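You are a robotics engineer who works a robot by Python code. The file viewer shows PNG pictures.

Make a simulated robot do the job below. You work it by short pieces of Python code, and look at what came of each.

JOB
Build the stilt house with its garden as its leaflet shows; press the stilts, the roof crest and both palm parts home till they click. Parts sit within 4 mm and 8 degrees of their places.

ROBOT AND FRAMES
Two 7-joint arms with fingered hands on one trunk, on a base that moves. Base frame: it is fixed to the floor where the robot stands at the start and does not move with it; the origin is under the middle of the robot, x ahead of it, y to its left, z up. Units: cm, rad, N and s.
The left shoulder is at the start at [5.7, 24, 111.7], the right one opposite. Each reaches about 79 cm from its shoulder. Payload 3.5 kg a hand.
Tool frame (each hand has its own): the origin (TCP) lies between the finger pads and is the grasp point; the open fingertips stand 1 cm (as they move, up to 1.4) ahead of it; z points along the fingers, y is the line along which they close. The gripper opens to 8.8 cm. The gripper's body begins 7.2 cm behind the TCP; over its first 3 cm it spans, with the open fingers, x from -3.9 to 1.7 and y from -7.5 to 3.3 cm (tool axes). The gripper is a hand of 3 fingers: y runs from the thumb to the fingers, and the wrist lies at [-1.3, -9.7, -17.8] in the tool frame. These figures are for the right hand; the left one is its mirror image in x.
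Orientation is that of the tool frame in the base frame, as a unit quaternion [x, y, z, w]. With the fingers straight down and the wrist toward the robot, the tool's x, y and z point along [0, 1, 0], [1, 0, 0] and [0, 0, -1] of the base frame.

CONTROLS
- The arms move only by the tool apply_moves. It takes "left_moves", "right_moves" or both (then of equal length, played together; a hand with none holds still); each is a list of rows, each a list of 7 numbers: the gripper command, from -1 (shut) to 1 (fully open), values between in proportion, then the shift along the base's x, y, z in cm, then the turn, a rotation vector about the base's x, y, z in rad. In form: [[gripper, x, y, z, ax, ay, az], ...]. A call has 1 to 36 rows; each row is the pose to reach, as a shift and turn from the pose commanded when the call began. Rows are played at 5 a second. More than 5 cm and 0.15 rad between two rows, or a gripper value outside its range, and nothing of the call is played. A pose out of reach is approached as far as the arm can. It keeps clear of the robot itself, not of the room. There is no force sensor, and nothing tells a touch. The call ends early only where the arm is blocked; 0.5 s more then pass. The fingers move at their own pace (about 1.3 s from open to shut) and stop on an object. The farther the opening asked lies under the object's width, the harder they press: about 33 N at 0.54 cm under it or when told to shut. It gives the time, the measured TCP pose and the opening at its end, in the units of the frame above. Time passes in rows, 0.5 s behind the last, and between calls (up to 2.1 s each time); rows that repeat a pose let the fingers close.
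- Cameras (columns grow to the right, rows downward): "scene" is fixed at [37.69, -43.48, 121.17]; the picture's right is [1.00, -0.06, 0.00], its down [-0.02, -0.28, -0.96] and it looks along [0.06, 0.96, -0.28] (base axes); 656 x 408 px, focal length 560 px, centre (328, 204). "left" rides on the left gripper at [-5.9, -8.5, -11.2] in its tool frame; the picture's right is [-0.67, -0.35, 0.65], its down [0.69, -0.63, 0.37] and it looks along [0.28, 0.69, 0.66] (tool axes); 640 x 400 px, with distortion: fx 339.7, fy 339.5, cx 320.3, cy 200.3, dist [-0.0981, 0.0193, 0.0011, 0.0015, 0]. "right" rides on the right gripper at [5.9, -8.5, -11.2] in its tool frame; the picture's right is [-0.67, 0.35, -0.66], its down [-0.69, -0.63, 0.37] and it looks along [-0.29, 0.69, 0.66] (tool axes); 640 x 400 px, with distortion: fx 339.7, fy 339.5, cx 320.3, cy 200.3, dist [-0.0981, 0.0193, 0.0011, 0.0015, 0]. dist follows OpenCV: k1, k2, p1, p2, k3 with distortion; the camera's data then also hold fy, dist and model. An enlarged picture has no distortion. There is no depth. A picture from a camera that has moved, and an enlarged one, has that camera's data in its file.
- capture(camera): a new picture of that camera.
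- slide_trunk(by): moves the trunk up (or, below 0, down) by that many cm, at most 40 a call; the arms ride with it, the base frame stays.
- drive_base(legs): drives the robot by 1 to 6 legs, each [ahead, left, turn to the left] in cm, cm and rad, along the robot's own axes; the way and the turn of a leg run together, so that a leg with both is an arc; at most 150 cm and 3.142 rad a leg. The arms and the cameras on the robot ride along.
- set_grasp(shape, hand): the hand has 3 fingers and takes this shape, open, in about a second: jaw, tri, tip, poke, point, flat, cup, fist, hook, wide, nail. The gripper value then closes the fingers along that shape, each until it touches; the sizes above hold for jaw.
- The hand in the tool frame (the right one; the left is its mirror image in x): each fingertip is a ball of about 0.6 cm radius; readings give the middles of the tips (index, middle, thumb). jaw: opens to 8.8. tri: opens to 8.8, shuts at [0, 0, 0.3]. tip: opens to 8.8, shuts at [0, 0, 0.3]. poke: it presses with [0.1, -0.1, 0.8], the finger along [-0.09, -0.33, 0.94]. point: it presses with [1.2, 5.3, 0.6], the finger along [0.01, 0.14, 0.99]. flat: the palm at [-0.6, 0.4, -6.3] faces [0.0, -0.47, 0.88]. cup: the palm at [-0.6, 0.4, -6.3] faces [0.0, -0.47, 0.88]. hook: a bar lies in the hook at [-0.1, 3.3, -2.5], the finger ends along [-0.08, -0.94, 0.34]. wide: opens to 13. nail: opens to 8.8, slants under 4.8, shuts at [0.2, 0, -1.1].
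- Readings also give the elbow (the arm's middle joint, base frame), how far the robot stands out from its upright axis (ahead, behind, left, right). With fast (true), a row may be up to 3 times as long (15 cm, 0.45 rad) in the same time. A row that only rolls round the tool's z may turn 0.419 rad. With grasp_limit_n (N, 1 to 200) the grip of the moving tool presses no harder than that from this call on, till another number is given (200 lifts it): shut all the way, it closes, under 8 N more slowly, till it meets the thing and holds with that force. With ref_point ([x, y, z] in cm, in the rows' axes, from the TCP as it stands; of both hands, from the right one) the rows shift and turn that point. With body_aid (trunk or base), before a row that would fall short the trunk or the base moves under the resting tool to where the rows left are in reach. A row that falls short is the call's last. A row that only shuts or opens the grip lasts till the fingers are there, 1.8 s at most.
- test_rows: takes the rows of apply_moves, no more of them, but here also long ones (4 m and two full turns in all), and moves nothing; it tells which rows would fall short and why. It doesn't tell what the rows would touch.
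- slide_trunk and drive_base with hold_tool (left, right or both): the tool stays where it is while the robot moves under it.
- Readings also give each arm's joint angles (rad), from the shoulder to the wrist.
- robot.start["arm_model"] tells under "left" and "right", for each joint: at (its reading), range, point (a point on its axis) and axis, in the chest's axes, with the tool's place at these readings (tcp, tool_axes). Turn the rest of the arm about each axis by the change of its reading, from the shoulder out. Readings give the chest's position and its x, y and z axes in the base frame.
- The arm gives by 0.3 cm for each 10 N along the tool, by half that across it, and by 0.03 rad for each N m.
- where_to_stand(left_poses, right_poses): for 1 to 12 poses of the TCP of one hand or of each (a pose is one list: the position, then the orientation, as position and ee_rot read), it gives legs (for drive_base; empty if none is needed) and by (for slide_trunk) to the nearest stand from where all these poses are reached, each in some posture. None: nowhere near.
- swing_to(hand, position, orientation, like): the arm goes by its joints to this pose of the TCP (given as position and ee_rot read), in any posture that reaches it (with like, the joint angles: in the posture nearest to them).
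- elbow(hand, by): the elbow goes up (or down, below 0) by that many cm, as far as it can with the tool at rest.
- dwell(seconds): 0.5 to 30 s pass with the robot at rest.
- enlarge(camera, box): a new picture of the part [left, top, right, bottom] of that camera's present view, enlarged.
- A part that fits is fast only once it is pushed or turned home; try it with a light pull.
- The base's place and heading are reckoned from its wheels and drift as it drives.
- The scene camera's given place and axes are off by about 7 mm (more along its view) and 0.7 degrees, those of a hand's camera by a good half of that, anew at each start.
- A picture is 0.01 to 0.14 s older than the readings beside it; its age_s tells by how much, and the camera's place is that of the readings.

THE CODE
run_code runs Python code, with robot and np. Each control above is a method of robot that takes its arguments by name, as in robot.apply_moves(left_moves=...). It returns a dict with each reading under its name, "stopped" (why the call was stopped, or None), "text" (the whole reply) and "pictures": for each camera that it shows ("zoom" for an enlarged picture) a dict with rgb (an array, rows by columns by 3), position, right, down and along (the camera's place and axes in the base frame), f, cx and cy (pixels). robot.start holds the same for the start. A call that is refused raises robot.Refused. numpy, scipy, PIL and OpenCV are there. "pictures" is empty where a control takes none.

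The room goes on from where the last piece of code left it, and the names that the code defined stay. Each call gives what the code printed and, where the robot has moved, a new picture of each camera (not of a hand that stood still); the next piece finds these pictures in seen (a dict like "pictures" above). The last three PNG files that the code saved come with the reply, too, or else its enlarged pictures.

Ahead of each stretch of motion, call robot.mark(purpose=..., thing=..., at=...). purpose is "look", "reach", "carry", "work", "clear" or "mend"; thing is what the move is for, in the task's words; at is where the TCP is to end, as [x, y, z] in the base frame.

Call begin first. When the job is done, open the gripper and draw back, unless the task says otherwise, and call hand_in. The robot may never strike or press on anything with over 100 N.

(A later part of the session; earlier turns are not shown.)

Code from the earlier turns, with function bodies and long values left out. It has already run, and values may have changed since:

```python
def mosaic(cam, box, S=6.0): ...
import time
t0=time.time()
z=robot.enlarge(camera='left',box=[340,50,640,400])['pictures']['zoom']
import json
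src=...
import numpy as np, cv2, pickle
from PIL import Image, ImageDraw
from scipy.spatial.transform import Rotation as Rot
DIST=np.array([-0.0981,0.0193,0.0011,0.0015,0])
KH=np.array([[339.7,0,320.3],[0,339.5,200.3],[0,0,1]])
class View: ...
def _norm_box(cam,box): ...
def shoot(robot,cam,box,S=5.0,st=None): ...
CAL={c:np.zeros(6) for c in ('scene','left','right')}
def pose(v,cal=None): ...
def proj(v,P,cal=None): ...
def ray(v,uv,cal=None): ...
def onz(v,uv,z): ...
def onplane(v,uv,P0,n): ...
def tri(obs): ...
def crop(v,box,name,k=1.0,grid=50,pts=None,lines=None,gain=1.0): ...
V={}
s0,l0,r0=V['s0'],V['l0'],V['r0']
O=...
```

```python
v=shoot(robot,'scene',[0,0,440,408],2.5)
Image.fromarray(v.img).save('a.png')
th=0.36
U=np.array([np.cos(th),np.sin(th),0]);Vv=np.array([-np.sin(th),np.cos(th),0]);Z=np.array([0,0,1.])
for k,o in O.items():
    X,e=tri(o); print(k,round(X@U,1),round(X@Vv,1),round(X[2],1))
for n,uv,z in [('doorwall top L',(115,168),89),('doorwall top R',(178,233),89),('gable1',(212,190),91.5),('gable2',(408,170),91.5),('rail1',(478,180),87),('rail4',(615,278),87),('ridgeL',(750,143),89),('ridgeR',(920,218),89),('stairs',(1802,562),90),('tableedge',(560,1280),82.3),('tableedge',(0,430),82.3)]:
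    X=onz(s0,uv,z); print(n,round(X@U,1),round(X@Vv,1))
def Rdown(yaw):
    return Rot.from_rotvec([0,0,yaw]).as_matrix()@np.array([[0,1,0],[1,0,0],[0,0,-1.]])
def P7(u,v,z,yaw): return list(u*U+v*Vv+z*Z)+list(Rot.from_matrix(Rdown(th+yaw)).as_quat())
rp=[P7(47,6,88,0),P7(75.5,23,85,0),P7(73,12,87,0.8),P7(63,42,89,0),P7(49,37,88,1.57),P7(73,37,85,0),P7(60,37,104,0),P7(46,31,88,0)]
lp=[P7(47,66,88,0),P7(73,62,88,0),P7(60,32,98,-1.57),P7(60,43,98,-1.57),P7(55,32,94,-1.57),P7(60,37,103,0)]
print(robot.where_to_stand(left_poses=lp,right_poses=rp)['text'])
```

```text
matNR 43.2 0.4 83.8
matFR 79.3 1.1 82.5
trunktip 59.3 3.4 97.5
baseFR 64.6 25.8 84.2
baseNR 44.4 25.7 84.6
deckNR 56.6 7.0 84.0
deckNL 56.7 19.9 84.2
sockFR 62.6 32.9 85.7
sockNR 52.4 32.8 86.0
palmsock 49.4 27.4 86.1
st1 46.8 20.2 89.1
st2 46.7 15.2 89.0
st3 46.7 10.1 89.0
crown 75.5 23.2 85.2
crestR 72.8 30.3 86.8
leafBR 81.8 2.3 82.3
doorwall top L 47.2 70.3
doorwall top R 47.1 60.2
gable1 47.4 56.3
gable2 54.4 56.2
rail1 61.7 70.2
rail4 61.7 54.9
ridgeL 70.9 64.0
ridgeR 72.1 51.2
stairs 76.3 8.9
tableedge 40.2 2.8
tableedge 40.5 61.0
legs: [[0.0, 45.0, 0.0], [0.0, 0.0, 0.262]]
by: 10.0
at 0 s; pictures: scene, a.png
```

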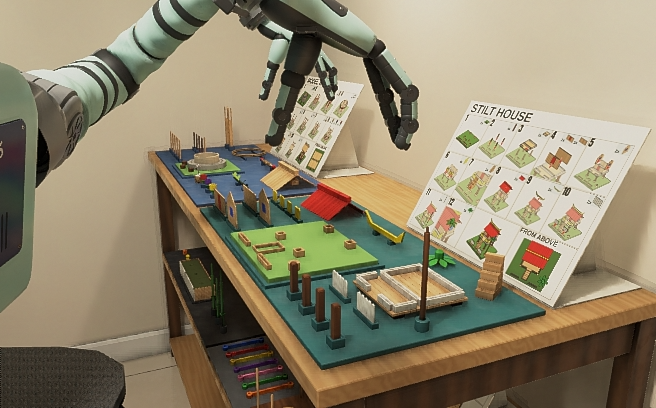

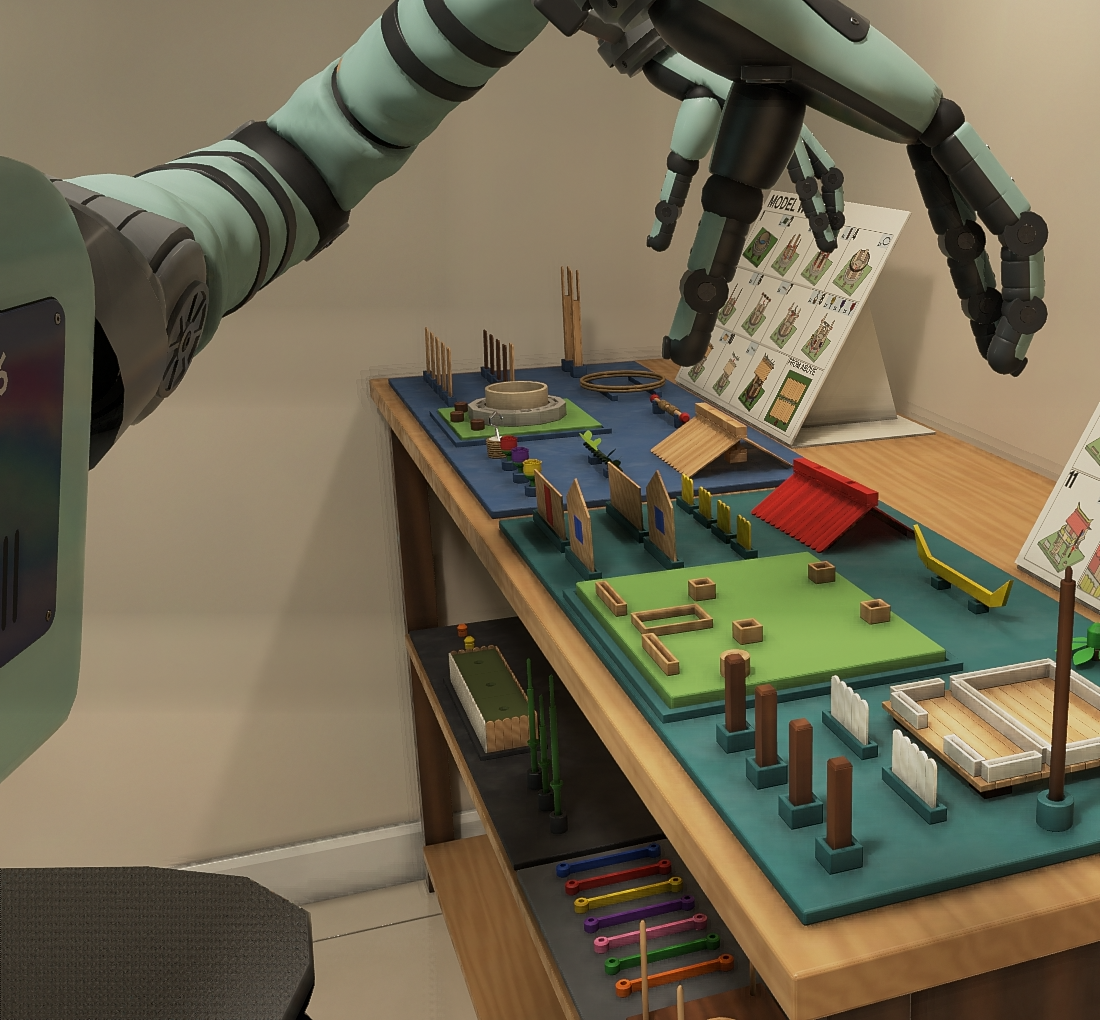

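```python
v=shoot(robot,'scene',[0,270,220,408],5)
crop(v,[0,0,1100,690],'a.png',1.0,gain=1.6)
v=shoot(robot,'scene',[0,0,450,160],3)
crop(v,[0,0,1350,480],'b.png',1.0,gain=1.3)
```

```text
at 0 s; pictures: a.png, b.png
```

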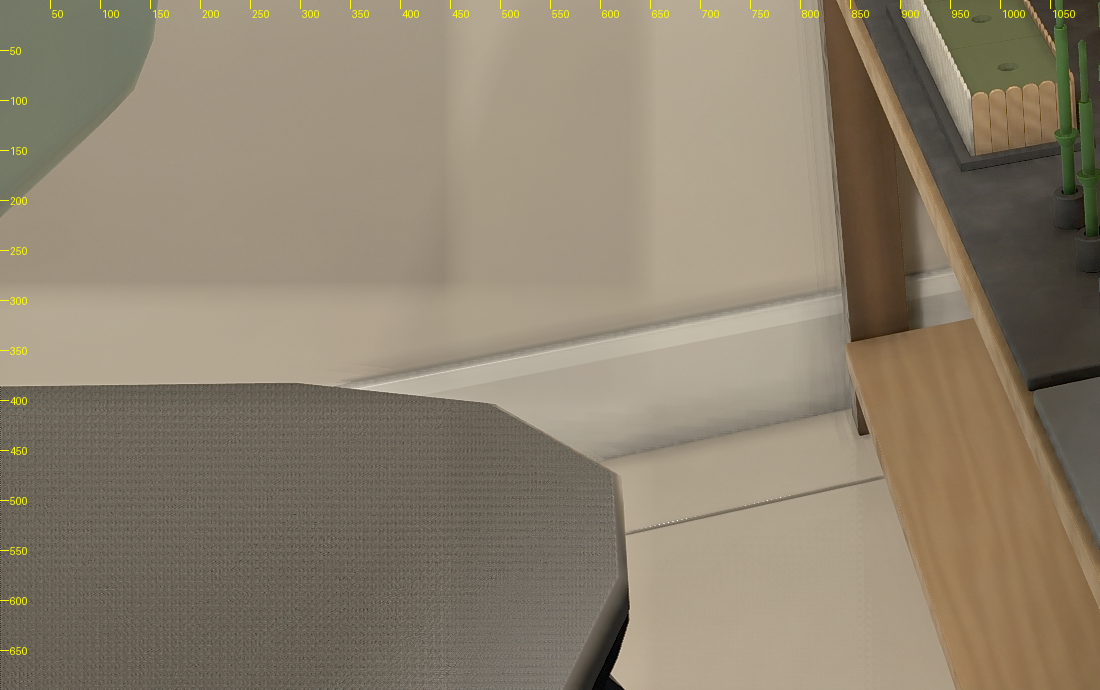

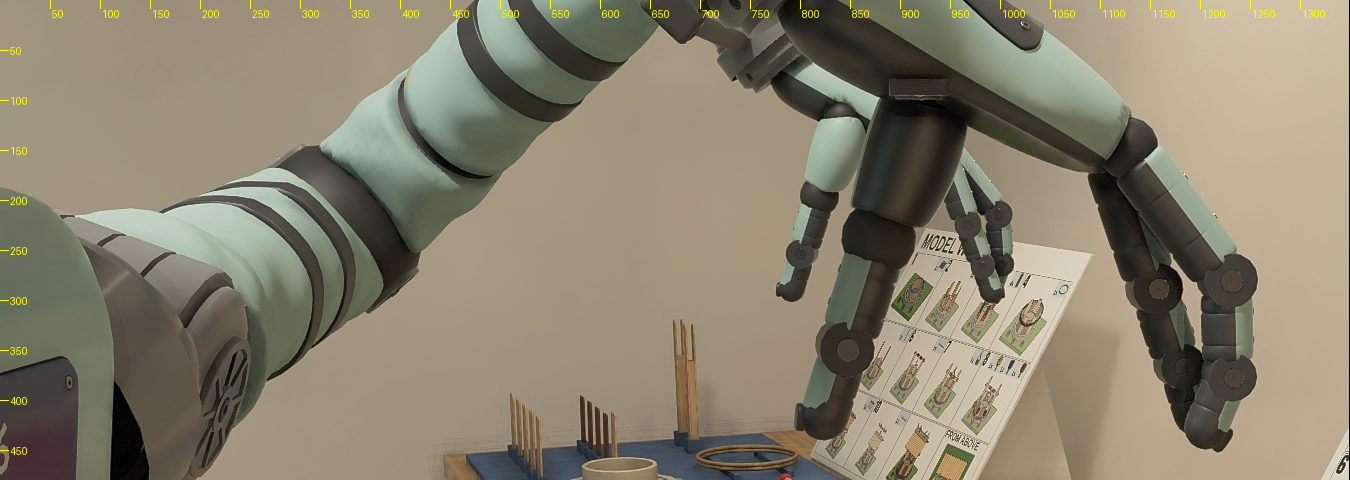

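```python
for u in (80,88,95,105):
    r=robot.where_to_stand(right_poses=[P7(u,37,88,0)])
    print(u,r['text'].replace('\n',' '))
src2=r'''
class Arm:
    def __init__(s,m):
        s.at=np.array(m['at']);s.rng=np.array(m['range']);s.pt=np.array(m['point']);s.ax=np.array(m['axis']);s.ax/=np.linalg.norm(s.ax,axis=1)[:,None]
        s.tcp=np.array(m['tcp']);R=np.array(m['tool_axes']).T;u,_,vt=np.linalg.svd(R);s.R=u@vt
    def fk(s,q,full=False):
        R=np.eye(3);t=np.zeros(3);pts=[]
        for i in range(7):
            pts.append(R@s.pt[i]+t)
            Ri=Rot.from_rotvec(s.ax[i]*(q[i]-s.at[i])).as_matrix()
            t=R@(s.pt[i]-Ri@s.pt[i])+t;R=R@Ri
        if full: return R@s.tcp+t,R@s.R,np.array(pts)
        return R@s.tcp+t,R@s.R
    def ik(s,p,R,q0,w=0.02):
        def f(q):
            a,b=s.fk(q); return np.r_[a-p,20*Rot.from_matrix(b@R.T).as_rotvec(),w*(q-q0)]
        r=least_squares(f,np.clip(q0,s.rng[:,0]+0.051,s.rng[:,1]-0.051),bounds=(s.rng[:,0]+0.05,s.rng[:,1]-0.05))
        return r.x,np.linalg.norm(r.fun[:6])
'''
open('lib.py','a').write(src2); exec(src2)
ARM={h:Arm(robot.start['arm_model'][h]) for h in ('left','right')}
st=robot.start
Rc=np.array(st['chest axes']).T;pc=np.array(st['chest position'])
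for h in ARM:
    p,R=ARM[h].fk(np.array(st[h+'_joint angles'])); print(h,pc+Rc@p,st[h+'_position'])
def evalstand(u0,v0,dz):
    Rz=Rot.from_rotvec([0,0,th]).as_matrix(); Rc2=Rz@Rc; pc2=u0*U+v0*Vv+Rz@(pc-[-0.32,0.27,0])+dz*Z
    for h,ps in (('right',rp),('left',lp)):
        q=np.array(st[h+'_joint angles'])
        for P in ps:
            q2,e=ARM[h].ik(Rc2.T@(np.array(P[:3])-pc2),Rc2.T@Rot.from_quat(P[3:]).as_matrix(),q)
            el=pc2+Rc2@ARM[h].fk(q2,True)[2][3]
            print(h,np.array([np.dot(P[:3],U),np.dot(P[:3],Vv),P[2]]),q2,round(e,2),'elbow',np.array([el@U,el@Vv,el[2]]))
evalstand(11,37,10)
```

```text
80 legs: [[0.0, 45.0, 0.0], [0.0, 0.0, 0.262]] by: -10.0
88 legs: [[7.5, 15.0, 0.0], [0.0, 0.0, 1.571]] by: -10.0
95 legs: [[0.0, 37.5, 0.0], [0.0, 0.0, 1.571]] by: -10.0
105 legs: None by: None
left [ 37.2   41.58 113.1 ] [37.61, 41.8, 112.85]
right [ 40.18   0.33 113.77] [40.55, 0.56, 113.51]
right [47.  6. 88.] [-0.05  1.32 -0.28  2.33 -2.81  1.11 -2.5 ] 2.55 elbow [ 17.84 -16.31 113.18]
right [75.5 23.  85. ] [ 1.45  0.67 -1.68  1.24 -2.54  0.88 -2.01] 0.0 elbow [ 47.87   4.31 116.94]
right [73. 12. 87.] [ 1.68  0.96 -2.2   1.42 -1.57  0.04 -2.95] 3.3 elbow [ 45.6   -2.16 125.08]
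right [63. 42. 89.] [ 1.68  0.34 -1.77  1.53 -2.71  1.38 -1.67] 0.0 elbow [ 49.7   15.74 120.5 ]
right [49. 37. 88.] [ 1.86  0.63 -2.15  1.93 -2.34  0.12 -2.47] 0.0 elbow [ 49.28   8.35 127.36]
right [73. 37. 85.] [ 1.54  0.33 -1.72  1.09 -2.57  1.05 -1.91] 0.0 elbow [ 49.06  14.7  116.21]
right [ 60.  37. 104.] [ 1.96  0.67 -1.66  1.94 -2.52  1.54 -1.76] 0.0 elbow [ 48.49   8.86 131.78]
right [46. 31. 88.] [ 2.36 -0.09 -2.49  2.26 -2.81  1.08 -0.17] 0.26 elbow [ 42.09  31.32 133.96]
left [47. 66. 88.] [-0.12  0.75 -0.1   2.41  0.82 -1.56  1.04] 0.0 elbow [12.9  81.23 99.85]
left [73. 62. 88.] [-1.1   2.52  0.74  1.81  0.7  -0.38  1.92] 12.62 elbow [ 36.32  80.27 133.1 ]
left [60. 32. 98.] [-1.1   2.52  1.16  2.12  2.28 -0.22 -0.71] 17.45 elbow [ 36.53  79.54 134.02]
left [60. 43. 98.] [-1.1   2.52  1.07  2.    2.6  -0.37 -1.03] 10.23 elbow [ 36.52  79.68 133.8 ]
left [55. 32. 94.] [-1.1   2.52  1.09  2.22  2.04 -0.15 -0.54] 17.48 elbow [ 36.52  79.65 133.84]
left [ 60.  37. 103.] [-1.1   2.52  1.3   2.23  1.18 -0.87  1.97] 13.31 elbow [ 36.52  79.35 134.37]
at 0 s; pictures: scene
```

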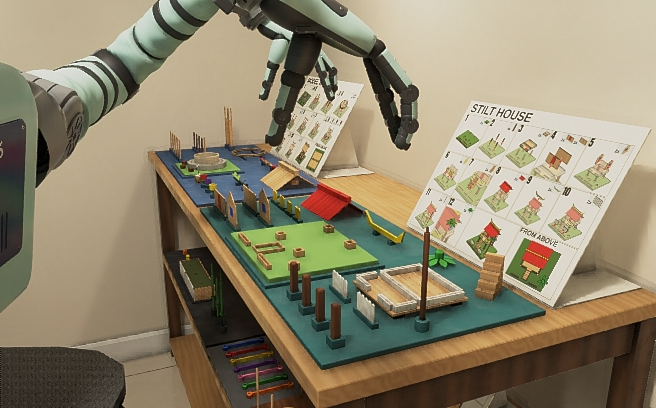

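```python
def fast_rot(ax,a):
    K=np.array([[0,-ax[2],ax[1]],[ax[2],0,-ax[0]],[-ax[1],ax[0],0]]);return np.eye(3)+np.sin(a)*K+(1-np.cos(a))*K@K
def fkj(A,q):
    R=np.eye(3);t=np.zeros(3);pts=[];axs=[]
    for i in range(7):
        pts.append(R@A.pt[i]+t);axs.append(R@A.ax[i])
        Ri=fast_rot(A.ax[i],q[i]-A.at[i]);t=R@(A.pt[i]-Ri@A.pt[i])+t;R=R@Ri
    p=R@A.tcp+t;pts=np.array(pts);axs=np.array(axs)
    J=np.vstack([np.cross(axs,p-pts).T,20*axs.T])
    return p,R@A.R,J,pts
def ik2(A,p,R,q,it=60,center=0.0):
    q=q.copy();mid=A.rng.mean(1);half=(A.rng[:,1]-A.rng[:,0])/2
    for k in range(it):
        a,b,J,_=fkj(A,q);e=np.r_[p-a,20*Rot.from_matrix(R@b.T).as_rotvec()]
        Ji=J.T@np.linalg.inv(J@J.T+0.5*np.eye(6));dq=Ji@e
        if center and k<it-8:
            g=np.exp(-(q-A.rng[:,0])/0.35)-np.exp(-(A.rng[:,1]-q)/0.35); g/=max(np.linalg.norm(g),0.05)
            dq+=center*(np.eye(7)-np.linalg.pinv(J)@J)@g
        dq*=min(1,0.3/max(np.abs(dq).max(),1e-9));q=np.clip(q+dq,A.rng[:,0],A.rng[:,1])
    a,b,J,pts=fkj(A,q);e=np.r_[p-a,20*Rot.from_matrix(R@b.T).as_rotvec()]
    return q,np.linalg.norm(e),pts
rng=np.random.default_rng(0)
def evalstand(u0,v0,dz,hands=('right','left')):
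    Rz=Rot.from_rotvec([0,0,th]).as_matrix(); Rc2=Rz@Rc; pc2=u0*U+v0*Vv+Rz@(pc-[-0.32,0.27,0])+dz*Z
    for h,ps in (('right',rp),('left',lp)):
        if h not in hands: continue
        A=ARM[h]
        for P in ps:
            best={}
            for t in range(8):
                q0=np.r_[rng.uniform(0.3,2),rng.uniform(0.2,1.2),rng.uniform(-1.5,1.5),1.5,rng.uniform(-2.5,2.5,3)]
                q,e,pts=ik2(A,Rc2.T@(np.array(P[:3])-pc2),Rc2.T@Rot.from_quat(P[3:]).as_matrix(),q0,50,0.2)
                if e>0.05: continue
                m=np.minimum(q-A.rng[:,0],A.rng[:,1]-q).min(); b=int(q[5]>0)
                if b not in best or m>best[b][0]: best[b]=(m,q,pc2+Rc2@pts[3])
            s=f"{h[0]} {np.array([np.dot(P[:3],U),np.dot(P[:3],Vv),P[2]]).round().astype(int)}"
            for b in (0,1):
                if b in best:
                    m,q,el=best[b]; s+=f" | {m:.2f} {q.round(1)} el{np.array([el@U,el@Vv,el[2]]).round().astype(int)}"
                else: s+=' | none'
            print(s)
t0=time.time();evalstand(11,37,10);print(time.time()-t0)
```

```text
r [47  6 88] | 0.12 [-0.2  0.6  0.   2.4  0.9 -1.6  0.9] el[11 -5 98] | 0.02 [ 1.7 -0.4  2.5  2.4  2.3  1.8  0.6] el[ 43  31 116]
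r [75 23 85] | 1.00 [ 1.1  0.6 -1.1  1.2  0.9 -1.2  1.3] el[ 44   3 109] | 0.42 [ 1.6  0.6 -1.9  1.2 -2.4  0.8 -1.9] el[ 49   6 120]
r [73 12 87] | 1.15 [ 0.9  0.8 -0.6  1.2  1.6 -1.1 -0.2] el[ 40  -3 107] | 0.76 [ 1.5  1.  -1.8  1.2 -0.9  0.5  2.2] el[ 44  -4 120]
r [63 42 89] | 0.71 [ 1.2  0.3 -1.2  1.5  1.  -1.8  2. ] el[ 46  13 109] | 0.23 [ 1.   0.1 -0.9  1.5  2.6  1.9 -2.7] el[ 41  15 101]
r [49 37 88] | 0.58 [ 0.8  0.6 -0.9  1.9  1.5 -1.4  0. ] el[ 38   2 101] | 0.52 [ 0.9  0.6 -1.   1.9 -2.3  1.2  2.5] el[ 40   0 105]
r [73 37 85] | 0.70 [ 1.3  0.3 -1.2  1.1  0.9 -1.3  1.6] el[ 46  13 109] | 0.49 [ 1.7  0.3 -2.   1.1 -2.4  0.9 -1.7] el[ 49  17 119]
r [ 60  37 104] | 0.57 [ 1.7  0.7 -1.4  1.9  1.5 -1.8  2.3] el[ 49   7 125] | 0.49 [ 2.1  0.6 -1.8  1.9 -2.4  1.3 -1.6] el[ 47  11 136]
r [46 31 88] | 0.23 [ 0.2  0.1 -0.7  2.3  0.3 -2.1  1.4] el[19 11 91] | none
l [47 66 88] | 0.11 [-0.1  0.7 -0.1  2.4  0.8 -1.6  1. ] el[ 13  81 100] | 0.10 [-0.  -0.1  0.3  2.4  2.7  1.9  2.2] el[14 58 92]
l [73 62 88] | 1.04 [ 0.8  0.7 -0.5  1.5  0.9 -1.4  1. ] el[ 38  76 104] | 0.37 [ 1.5  1.  -1.8  1.5 -2.5  0.7 -2. ] el[ 44  78 121]
l [60 32 98] | 0.94 [ 1.3  0.5 -1.   1.5  1.9 -1.3 -0.1] el[ 48  67 113] | 0.61 [ 1.4  0.6 -1.2  1.5 -1.8  1.1  2.4] el[ 48  67 117]
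l [60 43 98] | 0.82 [ 1.1  0.8 -0.8  1.7  2.  -1.4 -0.2] el[ 44  75 111] | 0.81 [ 1.3  0.9 -1.1  1.7 -1.7  1.2  2.2] el[ 45  76 117]
l [55 32 94] | 0.80 [ 1.2  0.6 -1.   1.7  1.7 -1.3  0. ] el[ 46  68 110] | 0.44 [ 2.   0.5 -2.1  1.7 -0.6  0.2  2.2] el[ 49  61 132]
l [ 60  37 103] | 0.56 [ 1.6  0.7 -1.3  2.   1.5 -1.9  2.3] el[ 49  67 123] | 0.48 [ 2.1  0.6 -1.9  1.9 -2.4  1.3 -1.6] el[ 47  63 136]
6.518435716629028
at 0 s; pictures: none, as the robot has not moved
```

```python
robot.mark(purpose='reach',thing='stilt',at=[36.7,35.4,100])
r=robot.slide_trunk(by=10)
print(r['text'])
st=r
```

```text
t: 1.8
left_position: [37.68, 41.68, 122.67]
left_ee_rot: [0.707, 0.707, -0.004, -0.002]
left_width: 8.76
left_shape: jaw
left_fingertips: [[-0.48, 4.85, 0.15], [0.89, 5.0, 0.29], [-0.01, -4.96, 0.14]]
left_joint angles: [-0.206, 1.712, 0.817, 2.005, 2.175, -1.716, 1.018]
left_elbow: [4.37, 53.63, 127.98]
right_position: [40.51, 0.43, 123.32]
right_ee_rot: [0.707, 0.707, -0.001, 0.002]
right_width: 8.76
right_shape: jaw
right_fingertips: [[0.45, 4.83, 0.22], [-0.83, 4.98, 0.3], [0.06, -5.05, 0.13]]
right_joint angles: [2.328, 0.806, -1.569, 1.951, -2.005, 1.616, -1.983]
right_elbow: [26.5, -28.75, 145.74]
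trunk travel left (down, up): [-30.0, 15.5]
robot x, y, heading: [-0.32, 0.27, -0.007]
stands out: [47.0, 23.0, 60.6, 34.5]
chest position: [-0.73, 0.28, 122.14]
chest axes: [[0.9976, -0.0001, -0.0686], [0.0, 1.0, -0.0017], [0.0686, 0.0017, 0.9976]]
at 2 s; pictures: scene, right, left
```

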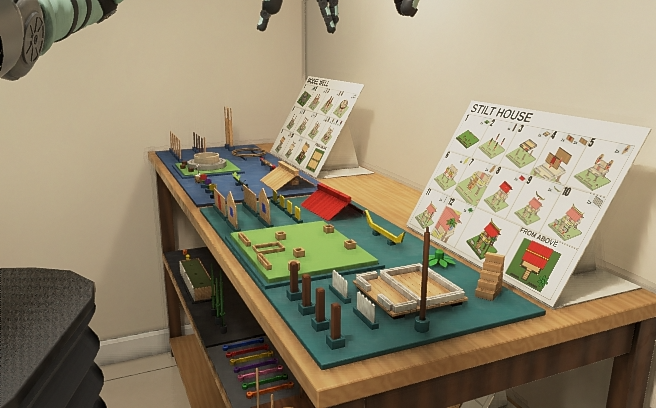

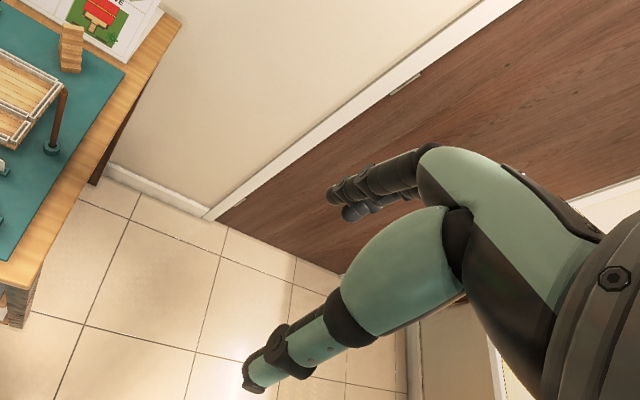

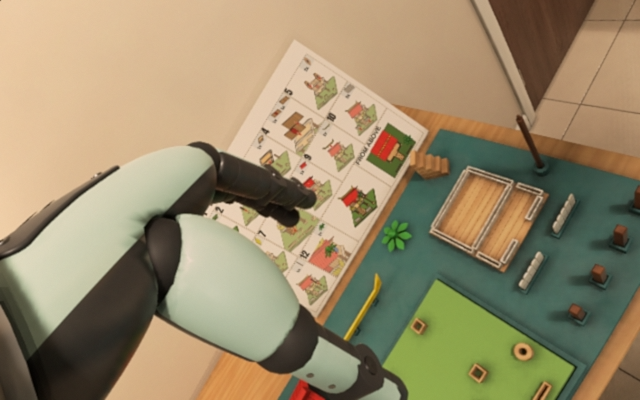

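```python
V['l1']=shoot(robot,'left',[330,100,640,400],4,st)
r=robot.drive_base(legs=[[0,0,0.367],[11.5,36.5,0]])
print(r['text']); st=r
```

```text
t: 5.5
left_position: [18.12, 89.51, 122.93]
left_ee_rot: [0.566, 0.824, -0.001, -0.002]
left_width: 8.76
left_shape: jaw
left_fingertips: [[-0.48, 4.85, 0.15], [0.89, 5.0, 0.29], [-0.01, -4.96, 0.14]]
left_joint angles: [-0.206, 1.712, 0.822, 2.007, 2.178, -1.721, 1.021]
left_elbow: [-17.06, 88.94, 128.36]
right_position: [35.63, 52.1, 123.55]
right_ee_rot: [0.566, 0.824, -0.001, -0.002]
right_width: 8.76
right_shape: jaw
right_fingertips: [[0.45, 4.83, 0.22], [-0.83, 4.98, 0.3], [0.06, -5.05, 0.13]]
right_joint angles: [2.328, 0.812, -1.566, 1.951, -1.997, 1.618, -1.991]
right_elbow: [32.99, 19.76, 145.75]
trunk travel left (down, up): [-29.8, 15.6]
robot x, y, heading: [-1.99, 37.58, 0.367]
stands out: [46.7, 26.5, 60.3, 35.1]
chest position: [-2.75, 37.21, 122.37]
chest axes: [[0.9312, 0.3583, -0.0667], [-0.359, 0.9333, 0.0013], [0.0627, 0.0227, 0.9978]]
at 5 s; pictures: scene, right, left, 098_zoom.png, 099_zoom.png, 100_zoom.png
```

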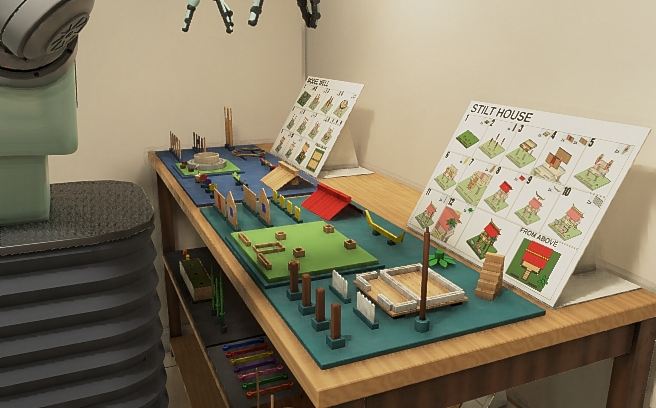

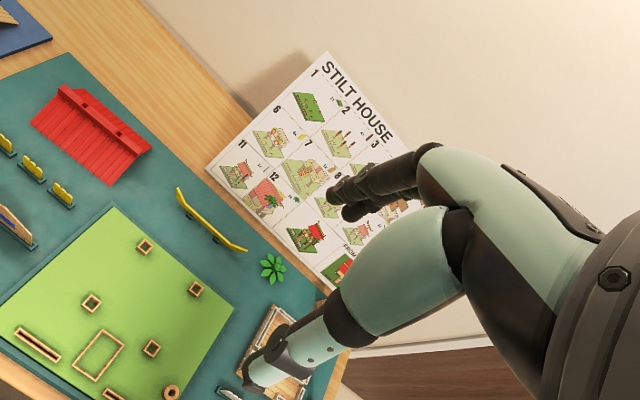

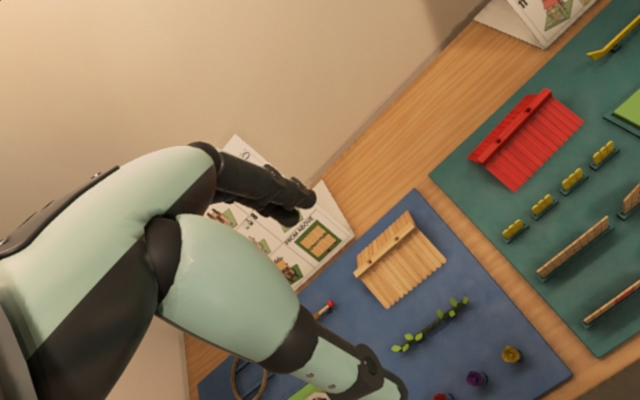

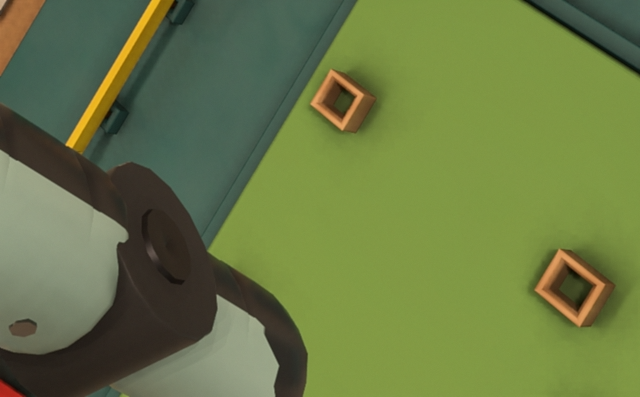

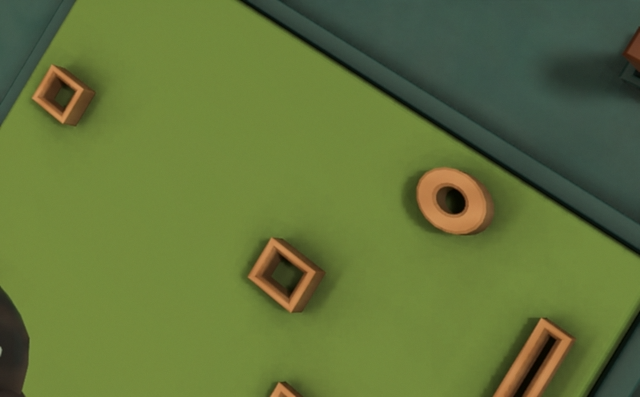

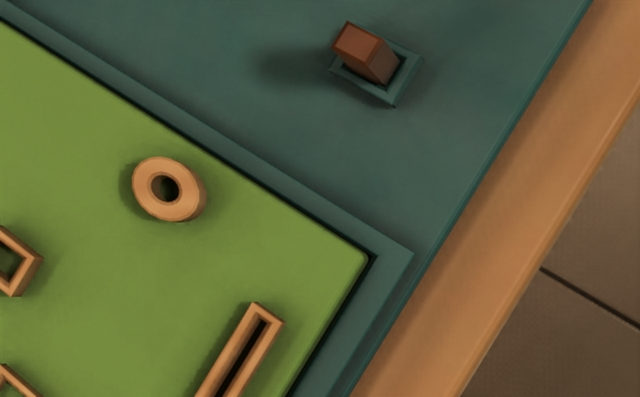

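```python
V['r2']=shoot(robot,'right',[0,40,350,400],4,st)
V['l2']=shoot(robot,'left',[420,0,640,370],4,st)
for k in ('r2','l2'): crop(V[k],[0,0,V[k].img.shape[1],V[k].img.shape[0]],k+'.png',1,grid=100)
```

```text
at 5 s; pictures: r2.png, l2.png
```

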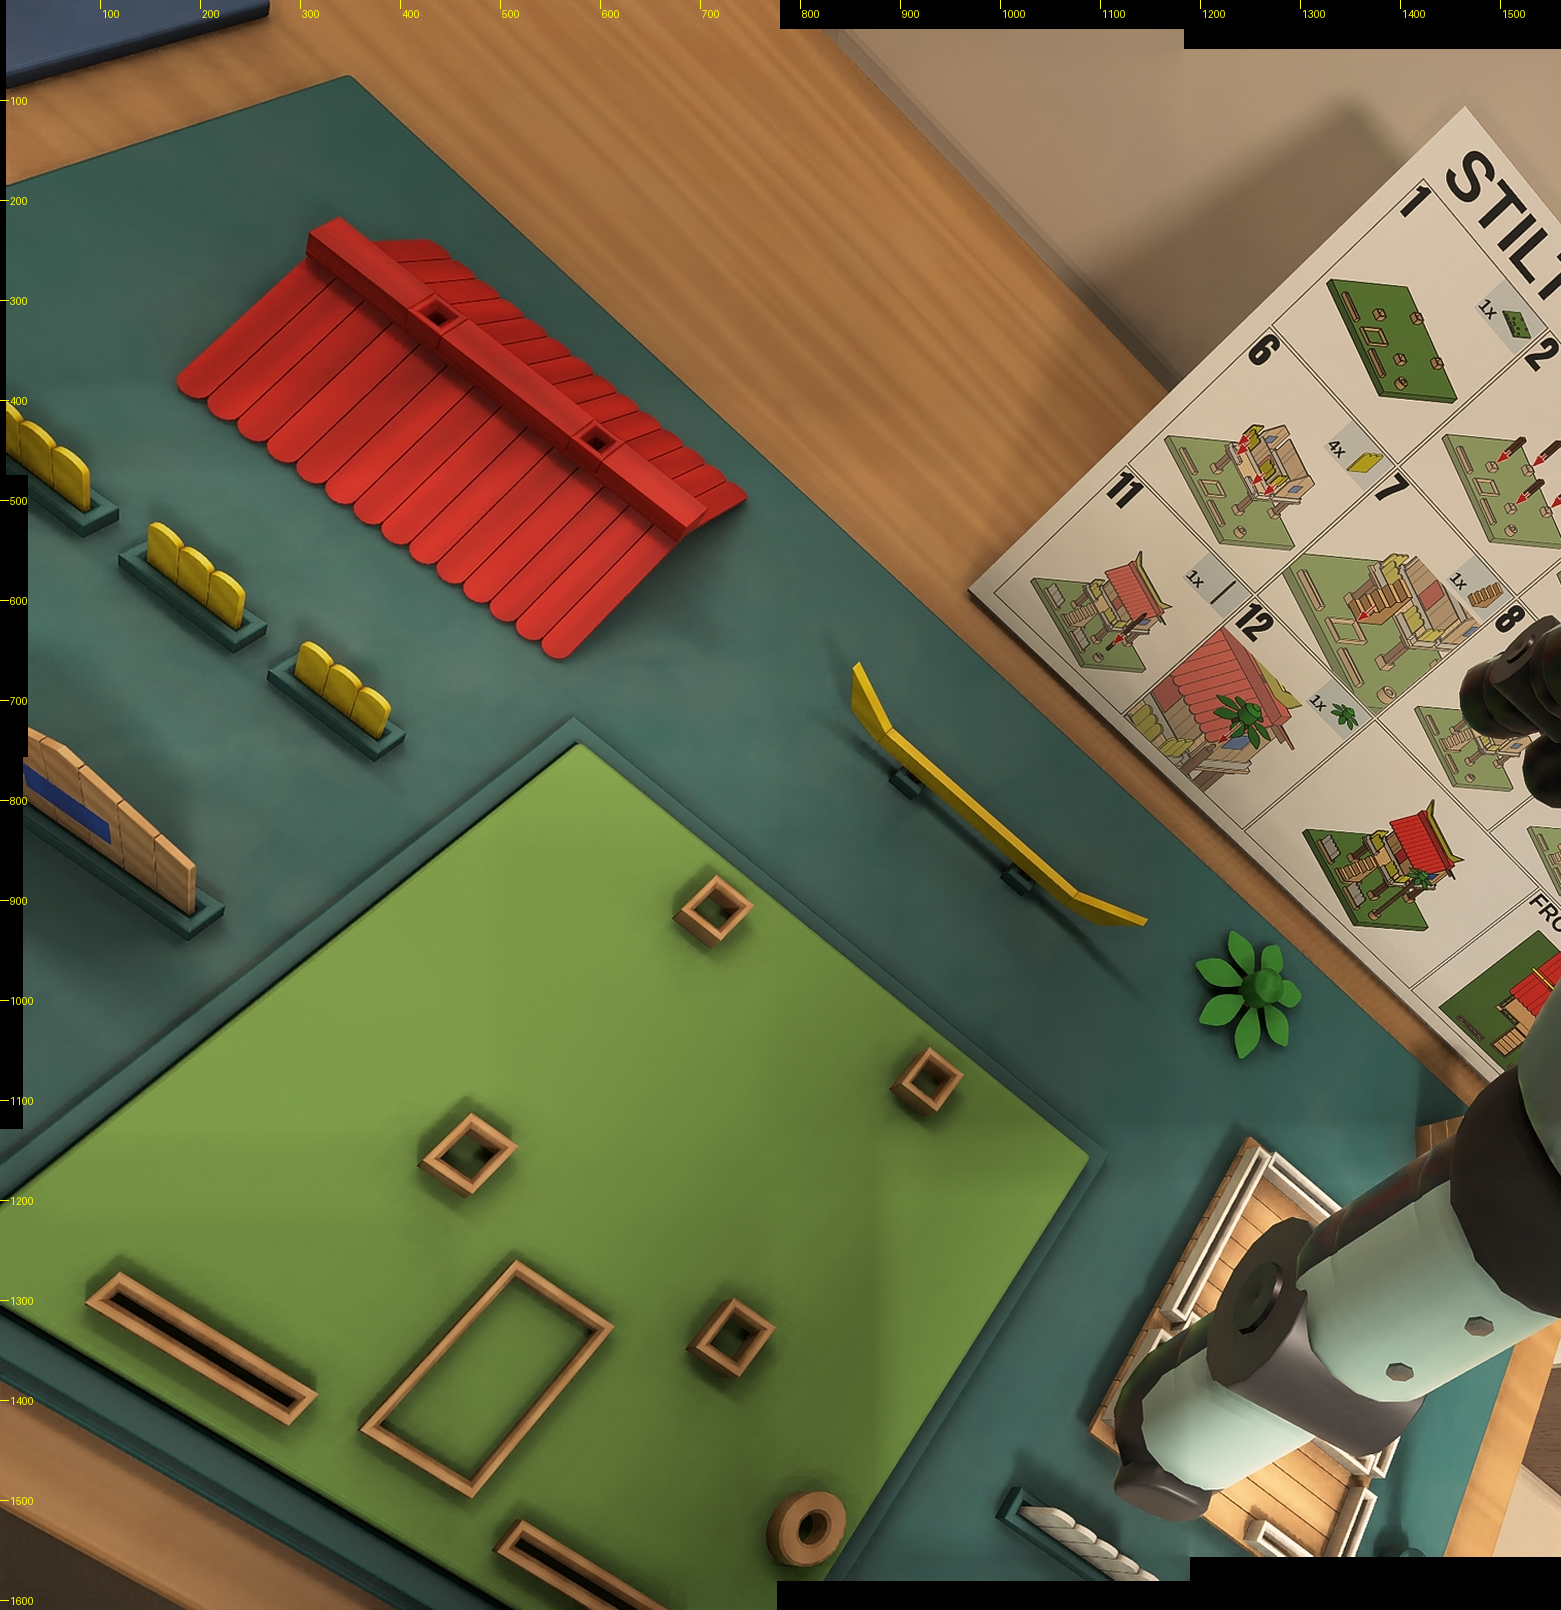

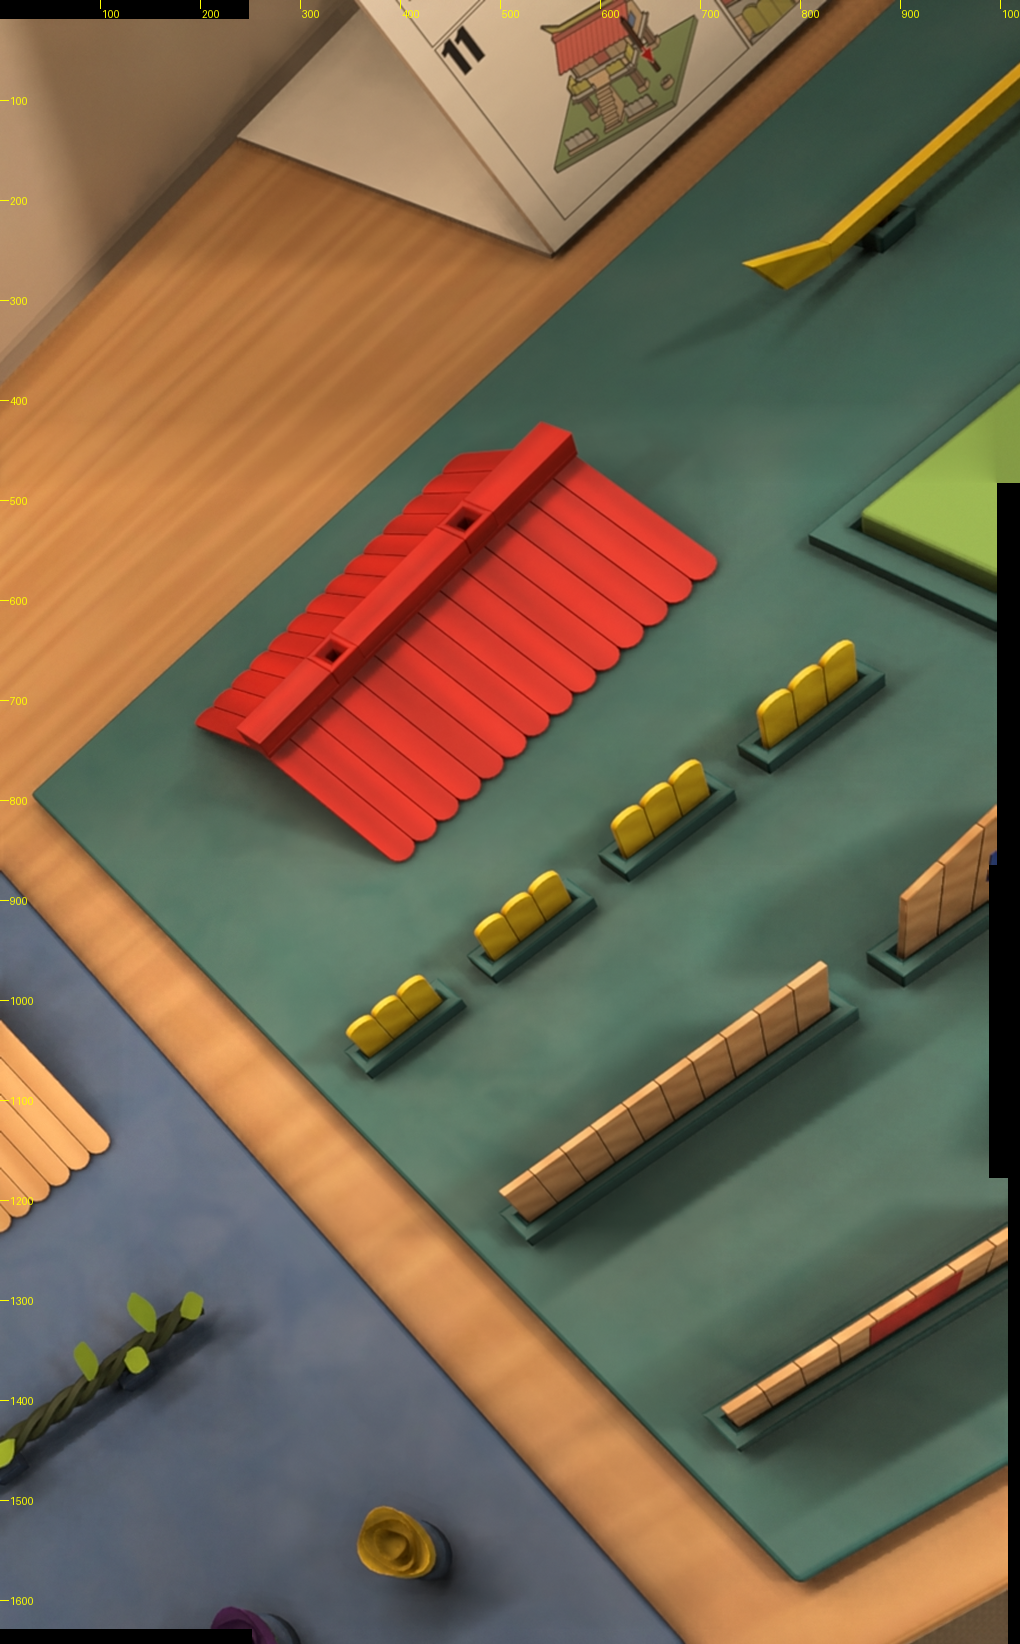

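```python
def chest(st): 
    R=np.array(st['chest axes']).T;u,_,vt=np.linalg.svd(R);return u@vt,np.array(st['chest position'])
def uvz(X): X=np.asarray(X); return np.stack([X@U,X@Vv,X[...,2]],-1)
def W(u,v,z): return u*U+v*Vv+z*Z
Rc,pc=chest(st)
A=ARM['right'];q0=np.array(st['right_joint angles'])
for tgt in [(46.7,20.2,100),(46.7,20.2,88),(46.7,5,88),(63,42,90),(75.5,23,85),(46,31,88),(46,43,88)]:
    q1,e,pts=ik2(A,Rc.T@(W(*tgt)-pc),Rc.T@Rdown(th),np.array([0.6,0.8,-0.8,2.1,1,-1.7,1.3]),60,0.1)
    print(tgt,q1,round(e,3),uvz(pc+Rc@pts[3]))
q1,e,pts=ik2(A,Rc.T@(W(46.7,20.2,101)-pc),Rc.T@Rdown(th),np.array([0.9,0.9,-0.8,2.1,1.3,-1.7,1.6]),60,0.0)
print(q1,e)
for s in np.linspace(0,1,11):
    p,R,J,pts=fkj(A,q0+(q1-q0)*s)
    print(round(s,1),uvz(pc+Rc@p),'wrist',uvz(pc+Rc@pts[5]),'elb',uvz(pc+Rc@pts[3]),uvz(Rc@R[:,2]))
```

```text
(46.7, 20.2, 100) [ 0.83  0.98 -0.88  2.51  1.41 -2.22  2.23] 1.214 [ 34.87  -9.1  111.74]
(46.7, 20.2, 88) [ 0.34  0.75 -0.8   2.34  0.75 -1.92  1.73] 0.0 [ 24.95  -6.54 100.13]
(46.7, 5, 88) [ 0.02  1.23 -0.47  2.31  0.77 -1.26  1.39] 0.0 [ 16.96 -16.27 110.66]
(63, 42, 90) [ 1.21  0.24 -1.24  1.36  1.   -1.64  1.9 ] 0.0 [ 43.85  13.76 110.73]
(75.5, 23, 85) [ 1.09  0.47 -1.09  0.99  0.92 -1.06  1.2 ] 0.0 [ 42.77   6.03 109.74]
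(46, 31, 88) [ 0.42  0.36 -0.94  2.18  0.71 -2.21  1.87] 0.0 [27.62  4.28 95.65]
(46, 43, 88) [ 0.6   0.04 -1.08  1.84  0.7  -2.29  2.05] 0.0 [31.22 14.94 96.71]
[ 0.89  1.01 -0.9   2.51  1.46 -2.21  2.26] 1.5772074272025807
0.0 [ 51.5   36.15 123.85] wrist [ 41.83  34.77 141.63] elb [ 37.57   6.63 145.68] [-0.  0. -1.]
0.1 [ 45.99  41.96 120.53] wrist [ 42.76  33.47 138.67] elb [ 39.77   5.15 142.55] [-0.33  0.43 -0.84]
0.2 [ 41.23  46.72 121.97] wrist [ 43.35  32.06 135.82] elb [ 41.44   3.58 139.19] [-0.5   0.77 -0.39]
0.3 [ 40.13  49.32 126.25] wrist [ 43.61  30.55 133.12] elb [ 42.57   1.94 135.68] [-0.32  0.94  0.14]
0.4 [ 43.37  49.23 129.91] wrist [ 43.59  28.96 130.55] elb [ 43.13   0.26 132.1 ] [0.15 0.89 0.43]
0.5 [ 49.08  46.65 130.11] wrist [ 43.3   27.31 128.13] elb [ 43.14  -1.43 128.54] [0.64 0.69 0.33]
0.6 [ 54.37  42.24 126.13] wrist [ 42.75  25.61 125.86] elb [ 42.59  -3.11 125.06] [ 0.89  0.45 -0.06]
0.7 [ 56.97  36.79 119.25] wrist [ 41.96  23.9  123.75] elb [ 41.52  -4.76 121.74] [ 0.83  0.24 -0.51]
0.8 [ 56.15  30.91 111.61] wrist [ 40.93  22.19 121.8 ] elb [ 39.96  -6.36 118.65] [ 0.55  0.11 -0.83]
0.9 [ 52.59  25.04 105.07] wrist [ 39.67  20.51 120.03] elb [ 37.95  -7.87 115.86] [ 0.24  0.03 -0.97]
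1.0 [ 47.78  19.56 100.59] wrist [ 38.2   18.88 118.46] elb [ 35.55  -9.29 113.42] [-0.01 -0.01 -1.  ]
at 5 s; pictures: none, as the robot has not moved
```

```python
tgt=W(52.5,20.2,101)
q1,e,pts=ik2(A,Rc.T@(tgt-pc),Rc.T@Rdown(th),np.array([0.9,0.9,-0.8,2.1,1.3,-1.7,1.6]),60,0.0)
print(q1,e,uvz(pc+Rc@pts[3]))
robot.mark(purpose='reach',thing='stilt',at=W(46.7,20.2,88).tolist())
r=robot.swing_to(hand='right',position=tgt.tolist(),orientation=Rot.from_matrix(Rdown(th)).as_quat().tolist(),like=q1.tolist())
print(r['text']);st=r
```

```text
[ 0.92  0.99 -0.88  2.35  1.38 -2.03  2.03] 2.017181630677394e-14 [ 36.42  -8.65 113.85]
t: 9.8
left_position: [18.14, 89.84, 122.81]
left_ee_rot: [0.566, 0.825, -0.002, -0.001]
left_width: 8.76
left_shape: jaw
left_fingertips: [[-0.48, 4.85, 0.15], [0.89, 5.0, 0.29], [-0.01, -4.96, 0.14]]
left_joint angles: [-0.208, 1.709, 0.817, 2.007, 2.171, -1.714, 1.016]
left_elbow: [-17.16, 89.25, 128.04]
right_position: [42.0, 37.41, 100.96]
right_ee_rot: [0.57, 0.821, 0.0, 0.001]
right_width: 8.75
right_shape: jaw
right_fingertips: [[0.45, 4.83, 0.22], [-0.83, 4.98, 0.3], [0.06, -5.05, 0.13]]
right_joint angles: [0.937, 1.018, -0.895, 2.37, 1.375, -2.011, 2.042]
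right_elbow: [37.08, 4.8, 114.6]
trunk travel left (down, up): [-29.8, 15.6]
robot x, y, heading: [-1.98, 37.56, 0.367]
stands out: [47.3, 26.5, 60.5, 51.6]
chest position: [-2.72, 37.39, 122.39]
chest axes: [[0.9313, 0.3581, -0.0666], [-0.359, 0.9333, -0.0008], [0.0619, 0.0247, 0.9978]]
at 10 s; pictures: scene, right, left
```

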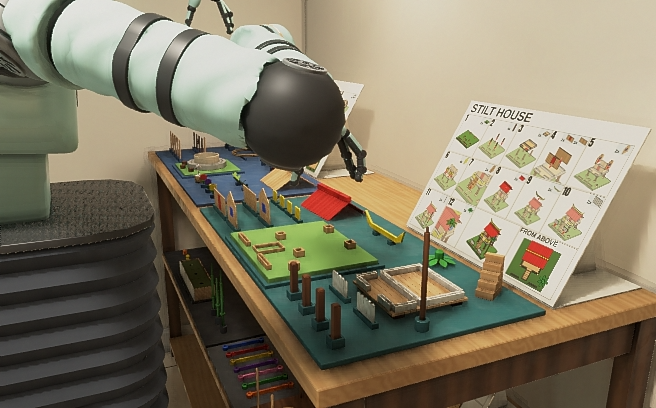

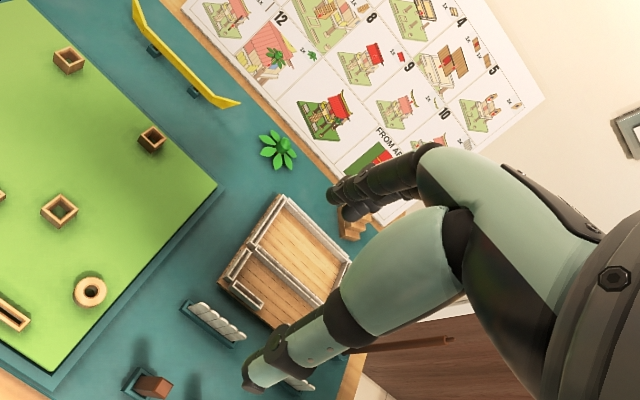

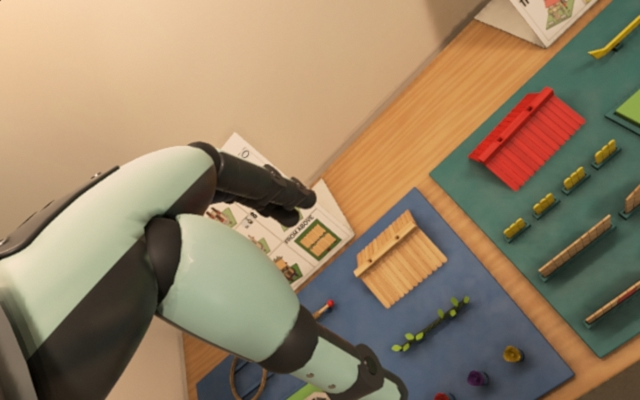

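```python
V['r3']=shoot(robot,'right',[0,0,400,400],4,st)
k='r3';crop(V[k],[0,0,V[k].img.shape[1],V[k].img.shape[0]],k+'.png',1,grid=100)
```

```text
at 10 s; pictures: r3.png
```

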